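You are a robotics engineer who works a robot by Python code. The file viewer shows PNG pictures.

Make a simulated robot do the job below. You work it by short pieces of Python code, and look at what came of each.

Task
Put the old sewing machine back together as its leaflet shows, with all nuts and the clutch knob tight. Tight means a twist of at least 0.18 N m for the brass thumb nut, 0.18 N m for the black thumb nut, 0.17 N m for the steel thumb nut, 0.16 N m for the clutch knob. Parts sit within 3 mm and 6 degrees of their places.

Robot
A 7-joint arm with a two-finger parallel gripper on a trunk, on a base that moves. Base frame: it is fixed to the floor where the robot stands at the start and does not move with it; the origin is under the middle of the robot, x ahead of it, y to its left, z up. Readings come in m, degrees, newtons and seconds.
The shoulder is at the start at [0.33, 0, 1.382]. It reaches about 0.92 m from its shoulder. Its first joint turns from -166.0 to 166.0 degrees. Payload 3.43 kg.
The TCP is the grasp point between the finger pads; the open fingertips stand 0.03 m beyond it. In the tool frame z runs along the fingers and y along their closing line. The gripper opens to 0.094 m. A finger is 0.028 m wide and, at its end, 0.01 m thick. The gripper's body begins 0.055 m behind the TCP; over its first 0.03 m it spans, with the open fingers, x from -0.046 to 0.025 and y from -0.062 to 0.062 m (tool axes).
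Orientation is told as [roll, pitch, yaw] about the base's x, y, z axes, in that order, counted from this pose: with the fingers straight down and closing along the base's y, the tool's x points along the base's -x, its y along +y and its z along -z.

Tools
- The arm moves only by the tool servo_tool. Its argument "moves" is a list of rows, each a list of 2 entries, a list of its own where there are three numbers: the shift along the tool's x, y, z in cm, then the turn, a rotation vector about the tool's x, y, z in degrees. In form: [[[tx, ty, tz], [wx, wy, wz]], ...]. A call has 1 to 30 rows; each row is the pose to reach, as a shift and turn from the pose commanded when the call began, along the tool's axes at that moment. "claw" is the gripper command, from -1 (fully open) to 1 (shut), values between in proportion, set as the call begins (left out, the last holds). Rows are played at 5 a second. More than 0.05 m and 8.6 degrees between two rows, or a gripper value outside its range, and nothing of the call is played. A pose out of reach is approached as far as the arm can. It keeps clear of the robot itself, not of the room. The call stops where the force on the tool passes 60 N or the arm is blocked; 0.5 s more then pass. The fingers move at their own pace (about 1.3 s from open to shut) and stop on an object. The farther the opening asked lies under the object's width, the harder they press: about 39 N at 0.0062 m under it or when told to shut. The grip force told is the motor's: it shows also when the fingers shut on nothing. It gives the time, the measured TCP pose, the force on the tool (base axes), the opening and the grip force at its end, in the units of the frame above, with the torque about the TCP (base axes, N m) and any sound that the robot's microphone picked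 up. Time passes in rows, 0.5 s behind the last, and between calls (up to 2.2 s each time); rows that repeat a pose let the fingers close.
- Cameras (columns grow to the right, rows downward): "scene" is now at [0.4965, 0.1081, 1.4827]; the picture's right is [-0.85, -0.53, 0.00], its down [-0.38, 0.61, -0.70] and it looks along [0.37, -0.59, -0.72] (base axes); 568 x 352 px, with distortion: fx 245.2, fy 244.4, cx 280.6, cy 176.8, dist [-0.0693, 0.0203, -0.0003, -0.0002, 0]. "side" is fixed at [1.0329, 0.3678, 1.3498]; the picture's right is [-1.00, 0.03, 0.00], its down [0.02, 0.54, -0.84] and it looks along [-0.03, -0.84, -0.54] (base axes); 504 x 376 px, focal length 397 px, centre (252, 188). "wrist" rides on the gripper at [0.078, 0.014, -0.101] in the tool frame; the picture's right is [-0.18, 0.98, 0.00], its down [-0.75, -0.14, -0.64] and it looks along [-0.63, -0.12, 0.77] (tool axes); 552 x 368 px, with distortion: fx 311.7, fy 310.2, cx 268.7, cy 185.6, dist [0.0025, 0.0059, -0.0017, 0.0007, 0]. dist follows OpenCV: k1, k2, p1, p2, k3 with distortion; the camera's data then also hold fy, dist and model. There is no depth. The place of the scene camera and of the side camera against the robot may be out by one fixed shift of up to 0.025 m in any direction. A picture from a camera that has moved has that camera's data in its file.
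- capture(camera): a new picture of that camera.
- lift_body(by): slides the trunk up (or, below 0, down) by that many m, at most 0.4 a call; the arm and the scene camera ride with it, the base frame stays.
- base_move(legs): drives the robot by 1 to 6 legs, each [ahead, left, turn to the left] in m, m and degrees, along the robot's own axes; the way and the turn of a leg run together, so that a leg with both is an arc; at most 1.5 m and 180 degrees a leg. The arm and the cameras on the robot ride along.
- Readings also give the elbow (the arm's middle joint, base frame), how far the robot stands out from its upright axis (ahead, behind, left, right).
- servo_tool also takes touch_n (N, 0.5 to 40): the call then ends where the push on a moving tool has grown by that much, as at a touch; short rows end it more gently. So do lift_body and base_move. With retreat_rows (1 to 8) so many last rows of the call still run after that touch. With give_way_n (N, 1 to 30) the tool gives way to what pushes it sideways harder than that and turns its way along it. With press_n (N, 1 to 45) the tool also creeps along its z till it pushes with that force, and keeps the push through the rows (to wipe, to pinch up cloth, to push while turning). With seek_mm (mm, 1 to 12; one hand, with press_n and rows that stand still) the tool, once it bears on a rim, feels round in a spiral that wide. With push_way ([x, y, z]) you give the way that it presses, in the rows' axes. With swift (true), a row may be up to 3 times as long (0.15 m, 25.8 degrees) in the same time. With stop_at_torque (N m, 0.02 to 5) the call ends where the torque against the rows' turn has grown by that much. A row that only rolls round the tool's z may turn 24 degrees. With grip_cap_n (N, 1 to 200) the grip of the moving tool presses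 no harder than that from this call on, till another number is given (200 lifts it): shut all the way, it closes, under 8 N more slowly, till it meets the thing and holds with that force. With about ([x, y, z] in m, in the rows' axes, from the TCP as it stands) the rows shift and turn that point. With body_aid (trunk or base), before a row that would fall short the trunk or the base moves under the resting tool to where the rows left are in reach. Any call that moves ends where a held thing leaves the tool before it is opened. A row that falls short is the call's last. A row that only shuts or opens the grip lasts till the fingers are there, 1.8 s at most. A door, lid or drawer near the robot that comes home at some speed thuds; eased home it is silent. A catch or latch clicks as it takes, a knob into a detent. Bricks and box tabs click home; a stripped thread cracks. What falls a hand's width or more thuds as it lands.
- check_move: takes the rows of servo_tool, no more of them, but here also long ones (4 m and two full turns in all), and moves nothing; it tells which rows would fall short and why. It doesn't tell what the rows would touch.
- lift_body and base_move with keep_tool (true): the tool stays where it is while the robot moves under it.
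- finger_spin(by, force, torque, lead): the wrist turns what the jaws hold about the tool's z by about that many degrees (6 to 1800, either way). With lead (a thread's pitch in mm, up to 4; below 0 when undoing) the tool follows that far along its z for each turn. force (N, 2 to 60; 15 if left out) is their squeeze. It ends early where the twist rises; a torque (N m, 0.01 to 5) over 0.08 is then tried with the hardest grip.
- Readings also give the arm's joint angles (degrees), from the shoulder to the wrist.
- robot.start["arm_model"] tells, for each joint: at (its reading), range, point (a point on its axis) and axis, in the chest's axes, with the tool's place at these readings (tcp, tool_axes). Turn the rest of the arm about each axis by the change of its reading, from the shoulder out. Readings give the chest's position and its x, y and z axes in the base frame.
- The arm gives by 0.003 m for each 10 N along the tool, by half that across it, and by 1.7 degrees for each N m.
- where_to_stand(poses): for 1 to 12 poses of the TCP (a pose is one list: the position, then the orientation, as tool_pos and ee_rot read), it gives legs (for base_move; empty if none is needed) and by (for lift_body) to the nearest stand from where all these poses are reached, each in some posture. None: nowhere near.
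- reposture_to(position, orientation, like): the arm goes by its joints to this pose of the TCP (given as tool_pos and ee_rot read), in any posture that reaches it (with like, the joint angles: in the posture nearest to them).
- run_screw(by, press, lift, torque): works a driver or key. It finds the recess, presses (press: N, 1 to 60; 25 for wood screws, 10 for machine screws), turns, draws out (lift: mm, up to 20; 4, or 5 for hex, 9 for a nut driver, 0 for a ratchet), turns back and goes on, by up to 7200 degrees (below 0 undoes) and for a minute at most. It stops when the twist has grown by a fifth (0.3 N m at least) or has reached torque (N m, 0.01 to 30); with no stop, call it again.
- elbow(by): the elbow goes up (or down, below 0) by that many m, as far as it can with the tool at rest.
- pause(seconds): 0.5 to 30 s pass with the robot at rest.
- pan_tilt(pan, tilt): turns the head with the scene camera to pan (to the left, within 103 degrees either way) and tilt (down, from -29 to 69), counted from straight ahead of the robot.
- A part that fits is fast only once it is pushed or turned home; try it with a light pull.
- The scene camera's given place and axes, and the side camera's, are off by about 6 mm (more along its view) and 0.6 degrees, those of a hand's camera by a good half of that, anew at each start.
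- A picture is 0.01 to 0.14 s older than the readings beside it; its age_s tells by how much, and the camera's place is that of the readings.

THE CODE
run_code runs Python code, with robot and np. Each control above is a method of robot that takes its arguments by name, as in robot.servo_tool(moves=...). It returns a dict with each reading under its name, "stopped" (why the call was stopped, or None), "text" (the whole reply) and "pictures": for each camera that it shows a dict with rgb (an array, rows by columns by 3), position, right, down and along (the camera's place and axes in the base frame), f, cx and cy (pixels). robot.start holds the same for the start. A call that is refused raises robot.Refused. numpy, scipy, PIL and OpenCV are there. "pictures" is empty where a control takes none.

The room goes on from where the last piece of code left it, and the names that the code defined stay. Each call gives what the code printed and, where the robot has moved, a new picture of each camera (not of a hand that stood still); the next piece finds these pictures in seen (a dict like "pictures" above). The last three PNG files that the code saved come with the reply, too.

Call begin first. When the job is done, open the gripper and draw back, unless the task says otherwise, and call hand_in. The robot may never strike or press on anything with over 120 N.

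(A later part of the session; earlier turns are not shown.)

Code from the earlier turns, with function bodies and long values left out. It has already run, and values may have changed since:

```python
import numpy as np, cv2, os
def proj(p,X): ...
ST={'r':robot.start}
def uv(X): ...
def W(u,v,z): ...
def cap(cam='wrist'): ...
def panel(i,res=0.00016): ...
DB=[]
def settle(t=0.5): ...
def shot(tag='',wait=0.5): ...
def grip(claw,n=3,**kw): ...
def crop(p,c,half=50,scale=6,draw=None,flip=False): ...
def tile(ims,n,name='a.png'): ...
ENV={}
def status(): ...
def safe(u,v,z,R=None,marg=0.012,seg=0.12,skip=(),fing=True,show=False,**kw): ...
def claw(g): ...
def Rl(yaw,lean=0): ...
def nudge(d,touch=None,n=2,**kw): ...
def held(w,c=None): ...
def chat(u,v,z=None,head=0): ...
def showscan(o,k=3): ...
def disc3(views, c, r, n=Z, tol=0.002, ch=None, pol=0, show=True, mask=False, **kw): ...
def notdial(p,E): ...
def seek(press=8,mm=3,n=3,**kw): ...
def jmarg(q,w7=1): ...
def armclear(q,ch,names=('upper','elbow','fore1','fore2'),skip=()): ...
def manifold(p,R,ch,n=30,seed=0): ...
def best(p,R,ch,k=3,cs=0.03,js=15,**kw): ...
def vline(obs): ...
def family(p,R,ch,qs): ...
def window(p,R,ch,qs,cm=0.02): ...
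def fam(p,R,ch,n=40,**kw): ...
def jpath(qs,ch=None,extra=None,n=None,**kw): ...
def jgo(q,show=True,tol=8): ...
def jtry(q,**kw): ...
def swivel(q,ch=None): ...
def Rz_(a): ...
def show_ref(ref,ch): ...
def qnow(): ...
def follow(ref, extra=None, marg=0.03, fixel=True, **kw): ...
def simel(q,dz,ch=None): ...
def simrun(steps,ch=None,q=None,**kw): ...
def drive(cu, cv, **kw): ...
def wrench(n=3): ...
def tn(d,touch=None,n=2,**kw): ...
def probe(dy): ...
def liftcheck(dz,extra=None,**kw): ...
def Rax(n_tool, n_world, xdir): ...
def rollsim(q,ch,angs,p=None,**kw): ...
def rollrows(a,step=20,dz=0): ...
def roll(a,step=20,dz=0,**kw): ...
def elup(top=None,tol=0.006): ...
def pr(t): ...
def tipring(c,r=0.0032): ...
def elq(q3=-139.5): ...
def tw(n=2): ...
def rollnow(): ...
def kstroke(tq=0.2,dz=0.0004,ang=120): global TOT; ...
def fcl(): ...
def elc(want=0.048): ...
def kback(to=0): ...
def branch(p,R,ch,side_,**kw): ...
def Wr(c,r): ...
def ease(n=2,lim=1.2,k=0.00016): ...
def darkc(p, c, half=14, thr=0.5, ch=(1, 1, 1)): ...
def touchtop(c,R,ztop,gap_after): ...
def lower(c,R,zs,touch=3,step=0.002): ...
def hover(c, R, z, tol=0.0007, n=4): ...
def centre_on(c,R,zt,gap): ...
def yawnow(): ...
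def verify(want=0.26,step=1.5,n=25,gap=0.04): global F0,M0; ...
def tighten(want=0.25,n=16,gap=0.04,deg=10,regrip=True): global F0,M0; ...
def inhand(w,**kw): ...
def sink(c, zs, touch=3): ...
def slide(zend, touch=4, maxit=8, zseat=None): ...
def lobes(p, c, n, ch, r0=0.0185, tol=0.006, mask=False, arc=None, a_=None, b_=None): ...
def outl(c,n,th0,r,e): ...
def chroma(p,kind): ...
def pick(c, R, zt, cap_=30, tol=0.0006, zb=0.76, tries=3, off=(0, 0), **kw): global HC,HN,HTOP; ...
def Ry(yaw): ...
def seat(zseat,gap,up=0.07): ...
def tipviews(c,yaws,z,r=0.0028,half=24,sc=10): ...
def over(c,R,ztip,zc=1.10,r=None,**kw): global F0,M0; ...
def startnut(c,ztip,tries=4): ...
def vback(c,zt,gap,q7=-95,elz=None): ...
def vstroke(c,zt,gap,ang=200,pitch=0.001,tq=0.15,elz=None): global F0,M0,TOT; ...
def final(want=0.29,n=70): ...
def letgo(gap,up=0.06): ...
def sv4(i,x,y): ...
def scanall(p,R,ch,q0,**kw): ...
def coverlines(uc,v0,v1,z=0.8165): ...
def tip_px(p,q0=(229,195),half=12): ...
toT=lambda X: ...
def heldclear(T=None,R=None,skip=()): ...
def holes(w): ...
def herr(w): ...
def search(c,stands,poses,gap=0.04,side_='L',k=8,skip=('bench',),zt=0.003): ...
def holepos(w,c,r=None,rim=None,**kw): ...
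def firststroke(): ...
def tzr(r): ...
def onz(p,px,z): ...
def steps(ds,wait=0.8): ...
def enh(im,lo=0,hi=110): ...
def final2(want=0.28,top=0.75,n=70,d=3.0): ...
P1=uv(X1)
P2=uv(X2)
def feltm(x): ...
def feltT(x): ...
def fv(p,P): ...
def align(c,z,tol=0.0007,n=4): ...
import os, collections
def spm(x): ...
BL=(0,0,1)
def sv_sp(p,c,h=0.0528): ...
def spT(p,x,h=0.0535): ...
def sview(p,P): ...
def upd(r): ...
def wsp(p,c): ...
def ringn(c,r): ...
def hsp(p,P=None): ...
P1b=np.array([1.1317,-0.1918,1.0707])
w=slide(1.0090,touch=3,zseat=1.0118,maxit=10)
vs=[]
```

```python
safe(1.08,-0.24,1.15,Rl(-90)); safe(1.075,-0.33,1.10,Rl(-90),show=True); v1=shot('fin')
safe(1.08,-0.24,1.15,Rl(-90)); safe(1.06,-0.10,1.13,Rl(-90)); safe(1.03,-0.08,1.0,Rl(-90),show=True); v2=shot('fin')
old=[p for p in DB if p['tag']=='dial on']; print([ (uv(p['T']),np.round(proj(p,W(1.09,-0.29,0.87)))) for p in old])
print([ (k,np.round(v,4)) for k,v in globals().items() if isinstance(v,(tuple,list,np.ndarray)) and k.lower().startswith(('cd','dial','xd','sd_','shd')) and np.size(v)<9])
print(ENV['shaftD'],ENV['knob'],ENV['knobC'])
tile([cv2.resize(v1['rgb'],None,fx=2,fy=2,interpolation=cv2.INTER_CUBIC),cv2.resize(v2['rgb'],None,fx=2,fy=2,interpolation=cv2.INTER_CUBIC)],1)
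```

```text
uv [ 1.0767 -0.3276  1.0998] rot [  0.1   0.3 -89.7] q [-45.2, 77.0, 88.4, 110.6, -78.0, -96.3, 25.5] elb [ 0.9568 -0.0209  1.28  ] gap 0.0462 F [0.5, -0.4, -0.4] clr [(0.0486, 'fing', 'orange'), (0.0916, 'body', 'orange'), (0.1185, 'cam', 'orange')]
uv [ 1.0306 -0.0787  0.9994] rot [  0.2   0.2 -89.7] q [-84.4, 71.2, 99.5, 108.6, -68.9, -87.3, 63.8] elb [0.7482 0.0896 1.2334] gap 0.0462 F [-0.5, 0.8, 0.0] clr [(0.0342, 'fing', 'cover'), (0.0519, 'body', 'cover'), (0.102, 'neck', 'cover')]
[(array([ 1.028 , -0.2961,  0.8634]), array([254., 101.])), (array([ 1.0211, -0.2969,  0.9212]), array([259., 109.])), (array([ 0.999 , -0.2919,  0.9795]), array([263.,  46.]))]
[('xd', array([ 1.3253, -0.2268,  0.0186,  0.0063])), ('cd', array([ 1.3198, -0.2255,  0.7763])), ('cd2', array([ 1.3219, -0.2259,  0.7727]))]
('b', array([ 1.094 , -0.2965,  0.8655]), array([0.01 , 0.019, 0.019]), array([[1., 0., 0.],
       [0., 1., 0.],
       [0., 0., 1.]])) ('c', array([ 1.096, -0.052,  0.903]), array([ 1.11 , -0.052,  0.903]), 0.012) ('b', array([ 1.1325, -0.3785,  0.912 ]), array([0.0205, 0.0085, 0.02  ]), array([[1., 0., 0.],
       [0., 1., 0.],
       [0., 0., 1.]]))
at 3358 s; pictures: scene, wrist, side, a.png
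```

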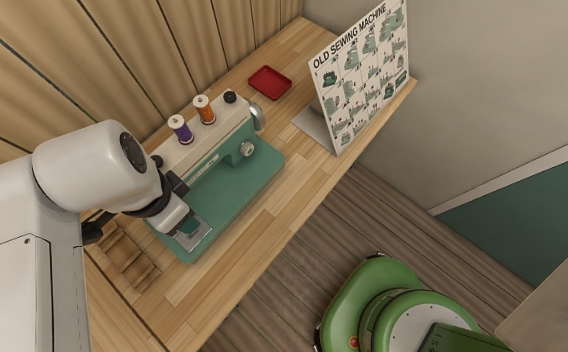

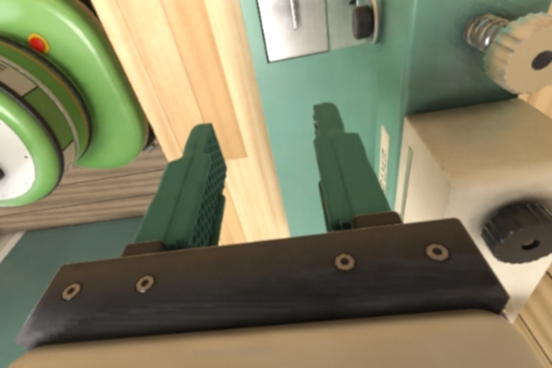

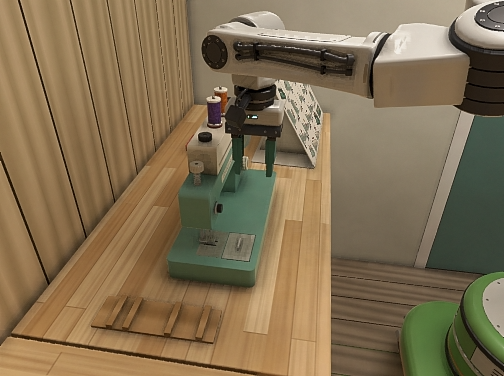

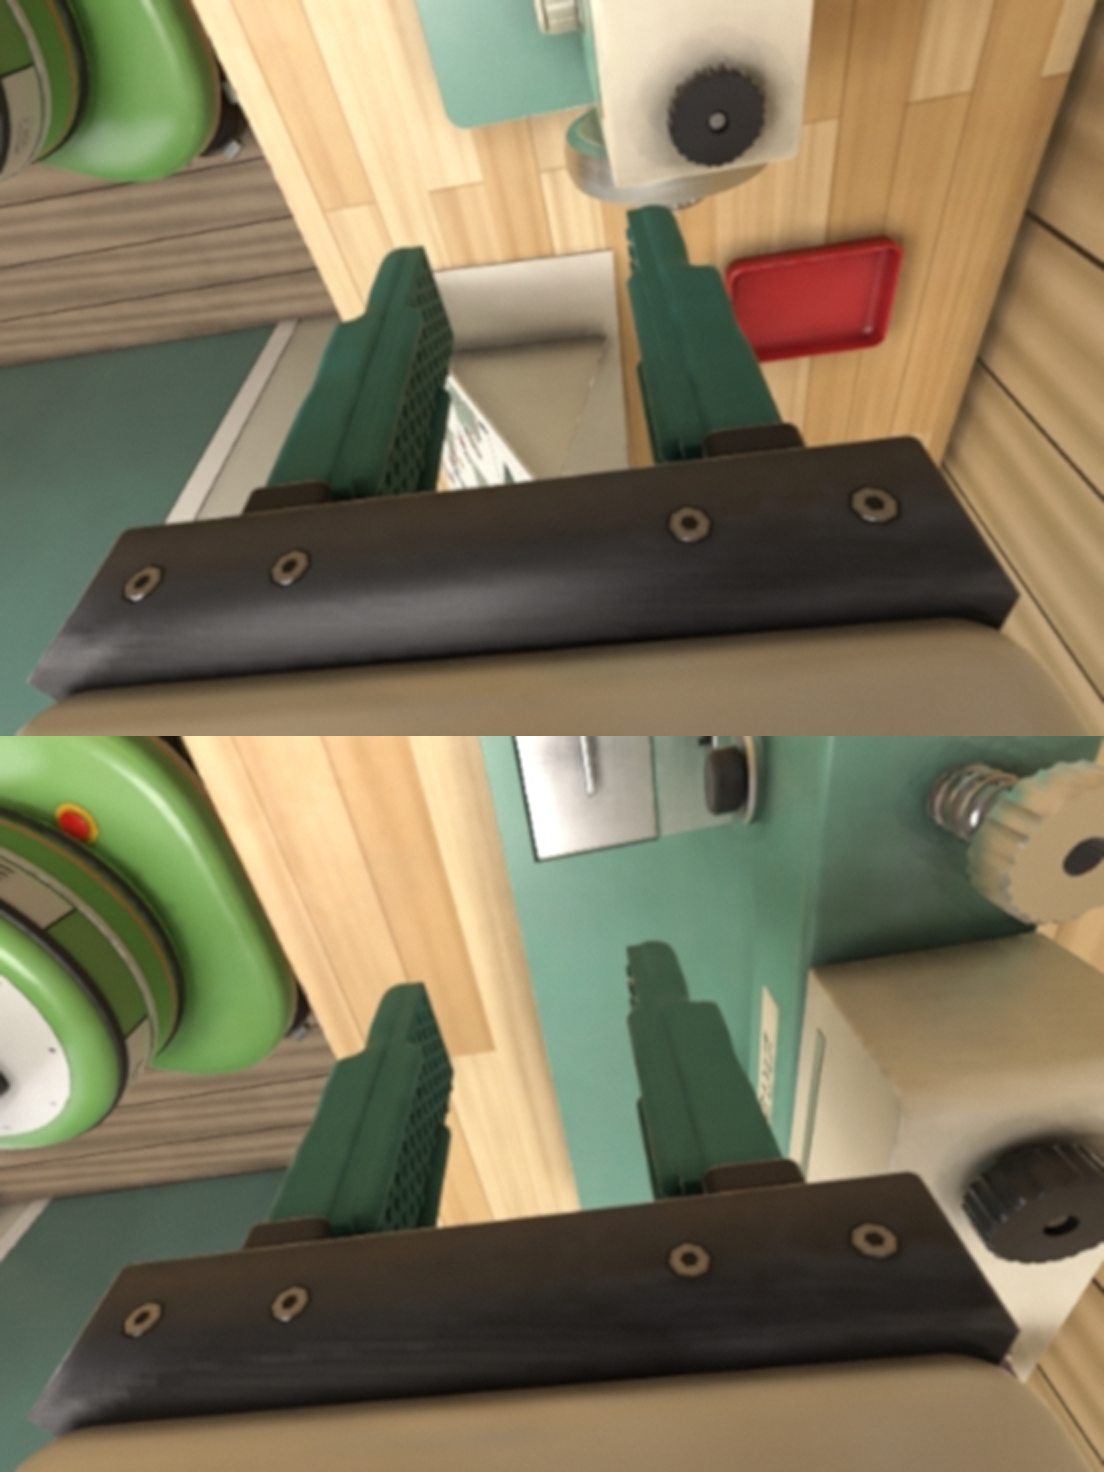

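```python
safe(1.05,-0.1,1.13,Rl(-90)); safe(1.06,-0.235,1.10,Rl(-90),show=True); v3=shot('fin')
def dring(u,r=0.0186): 
    th=np.linspace(0,2*np.pi,61); return np.array([W(u,-0.2965+r*np.cos(t),0.8655+r*np.sin(t)) for t in th])
D=[(dring(1.103),(0,255,0)),(dring(1.0865),(0,0,255))]
tile([crop(v3,proj(v3,W(1.094,-0.2965,0.8655)),28,12,D),crop(old[2],proj(old[2],W(1.094,-0.2965,0.8655)),42,8,D),crop(old[1],proj(old[1],W(1.094,-0.2965,0.8655)),56,6,D)],3)
```

```text
uv [ 1.0609 -0.235   1.1033] rot [  0.2  -0.2 -89.7] q [-61.0, 76.0, 88.8, 115.4, -77.6, -96.7, 36.5] elb [0.8872 0.0454 1.2769] gap 0.0462 F [-0.1, -0.1, 0.1] clr [(0.0235, 'fing', 'orange'), (0.0845, 'body', 'orange'), (0.1302, 'neck', 'orange')]
at 3361 s; pictures: scene, wrist, side
```

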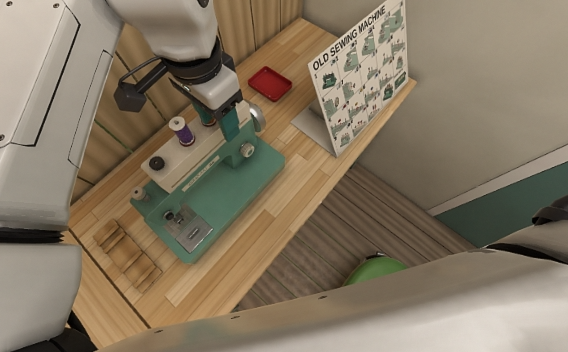

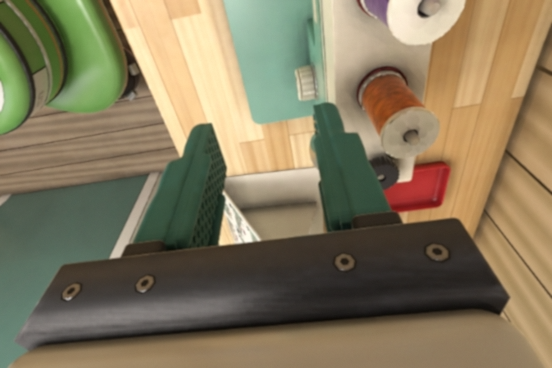

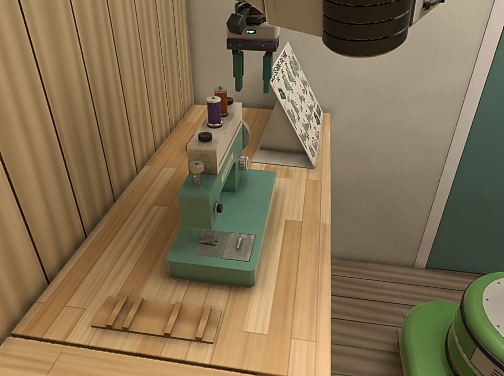

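View /tmp/a.png

```text
The path /tmp/a.png does not exist. Please provide a valid path.
```

```python
tile([crop(v3,proj(v3,W(1.094,-0.2965,0.8655)),28,12,D),crop(old[2],proj(old[2],W(1.094,-0.2965,0.8655)),42,8,D),crop(old[1],proj(old[1],W(1.094,-0.2965,0.8655)),56,6,D)],3,'c.png'); print(os.getcwd())
```

```text
/workdir/runs/start0
at 3361 s; pictures: none, as the robot has not moved
```

```python
tile([crop(v3,proj(v3,W(1.094,-0.2965,0.8655)),24,12,D),crop(old[2],proj(old[2],W(1.094,-0.2965,0.8655)),36,8,D),crop(old[1],proj(old[1],W(1.094,-0.2965,0.8655)),48,6,D)],3,'a.png')
```

```text
at 3361 s; pictures: a.png
```

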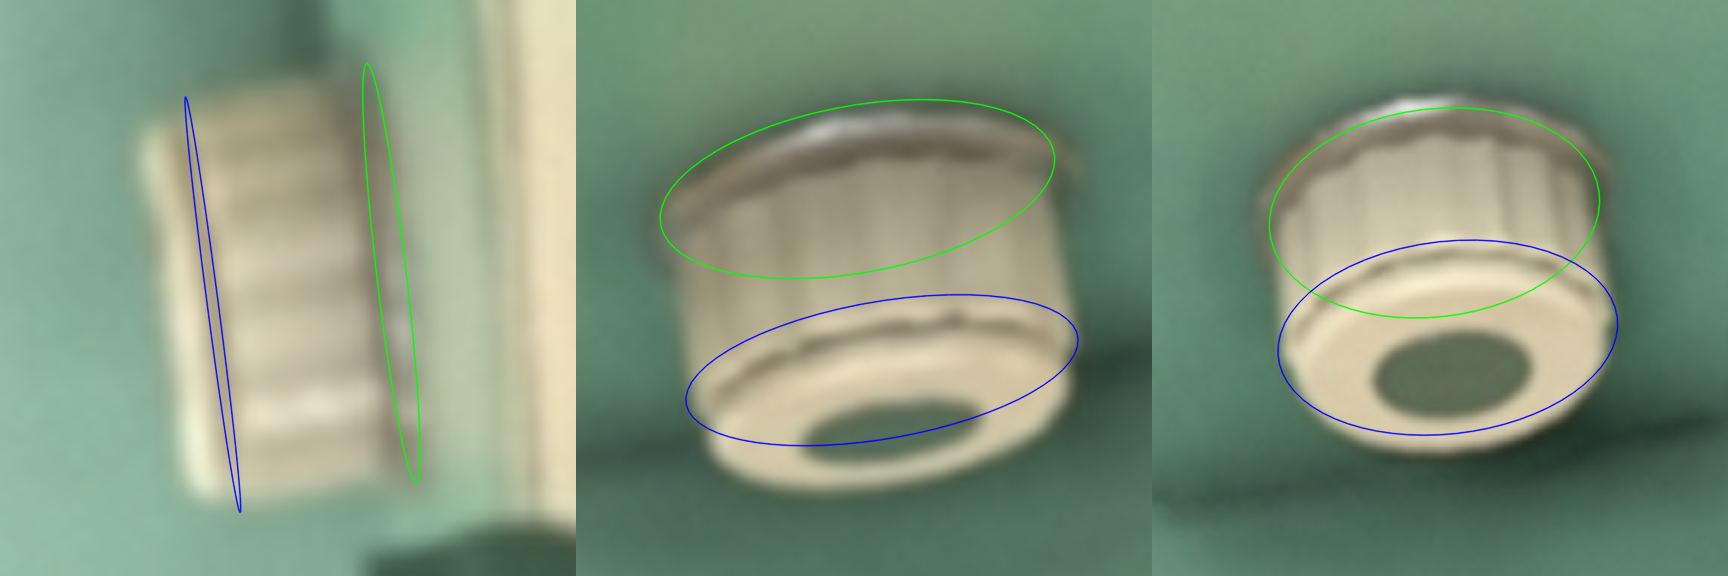

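```python
safe(1.05,-0.2,1.17,Rl(-90)); grip(-1,n=4,grip_cap_n=200); safe(1.06,-0.2,1.2,Rl(-45),show=True)
drive(0.45,-0.28); status(); settle(3)
s0=robot.start['pictures']['side']['rgb']; s1=cap('side')['rgb']
tile([cv2.resize(s0,None,fx=1.9,fy=1.9,interpolation=cv2.INTER_CUBIC),cv2.resize(s1,None,fx=1.9,fy=1.9,interpolation=cv2.INTER_CUBIC)],2)
print({k:ST['r'].get(k) for k in ('finger_gap','stops so far','contact_force')})
```

```text
uv [ 1.0598 -0.2008  1.1989] rot [  0.    0.  -44.7] q [-63.0, 82.0, 76.8, 114.5, -88.1, -105.2, -5.3] elb [0.878  0.0621 1.3181] gap 0.094 F [0.1, 0.3, -0.9] clr [(0.0972, 'fing', 'purple2'), (0.179, 'body', 'purple2'), (0.2202, 'neck', 'purple2')]
drive None [0.0542, -0.3005, -10.8] [ 0.4434 -0.2827  1.3624] (0.0972, 'fing', 'purple2')
uv [ 0.8251 -0.2324  1.1999] rot [  0.   -0.1 -44.9] q [-63.0, 82.0, 76.8, 114.5, -88.0, -105.2, -5.1] elb [0.6408 0.0293 1.322 ] gap 0.094 F [0.1, -0.7, 1.2] clr [(0.2626, 'fing', 'purple2'), (0.3033, 'body', 'purple2'), (0.3518, 'neck', 'orange')]
{'finger_gap': 0.094, 'stops so far': 1, 'contact_force': [-0.1, -0.3, -0.3]}
at 3371 s; pictures: scene, wrist, side, a.png
```

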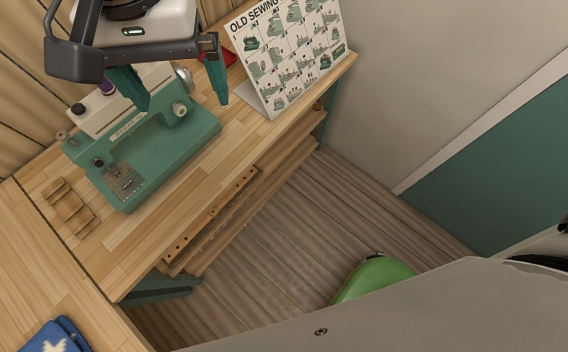

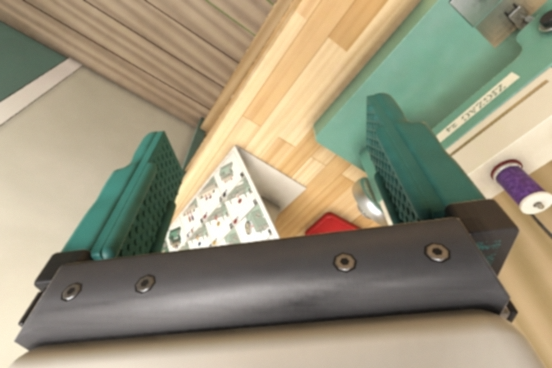

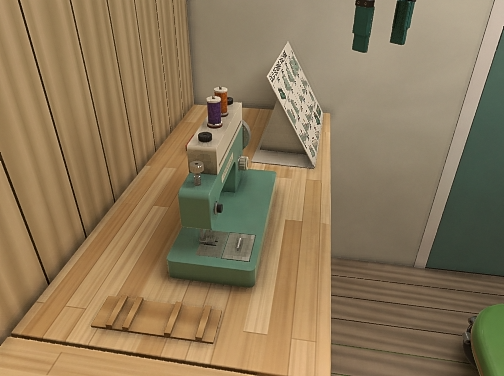

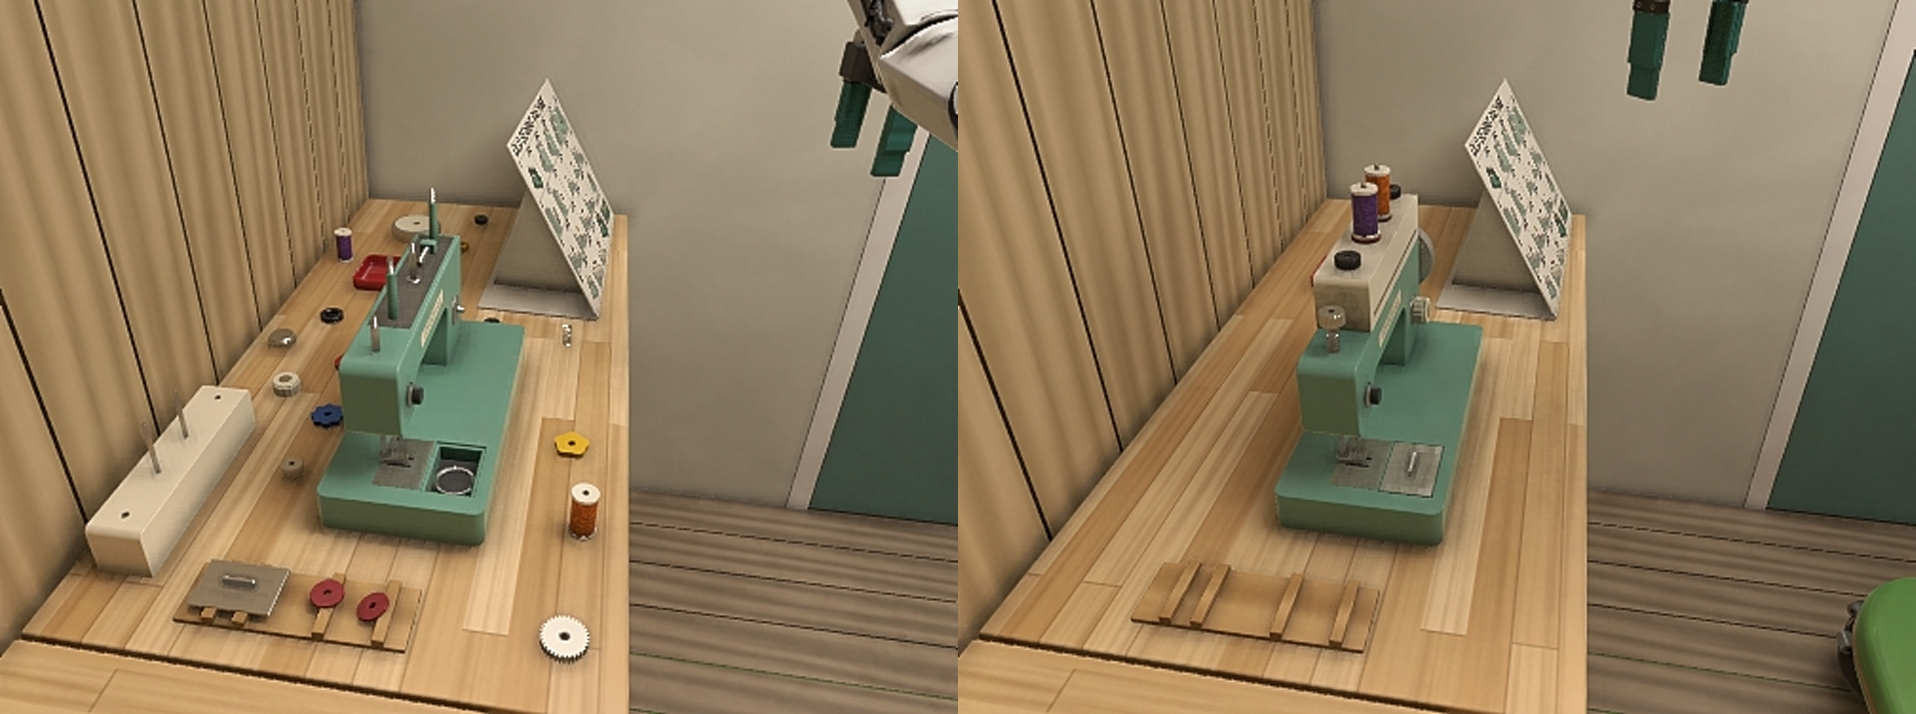

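Request:
hand_in()

```text
Handed in.
```

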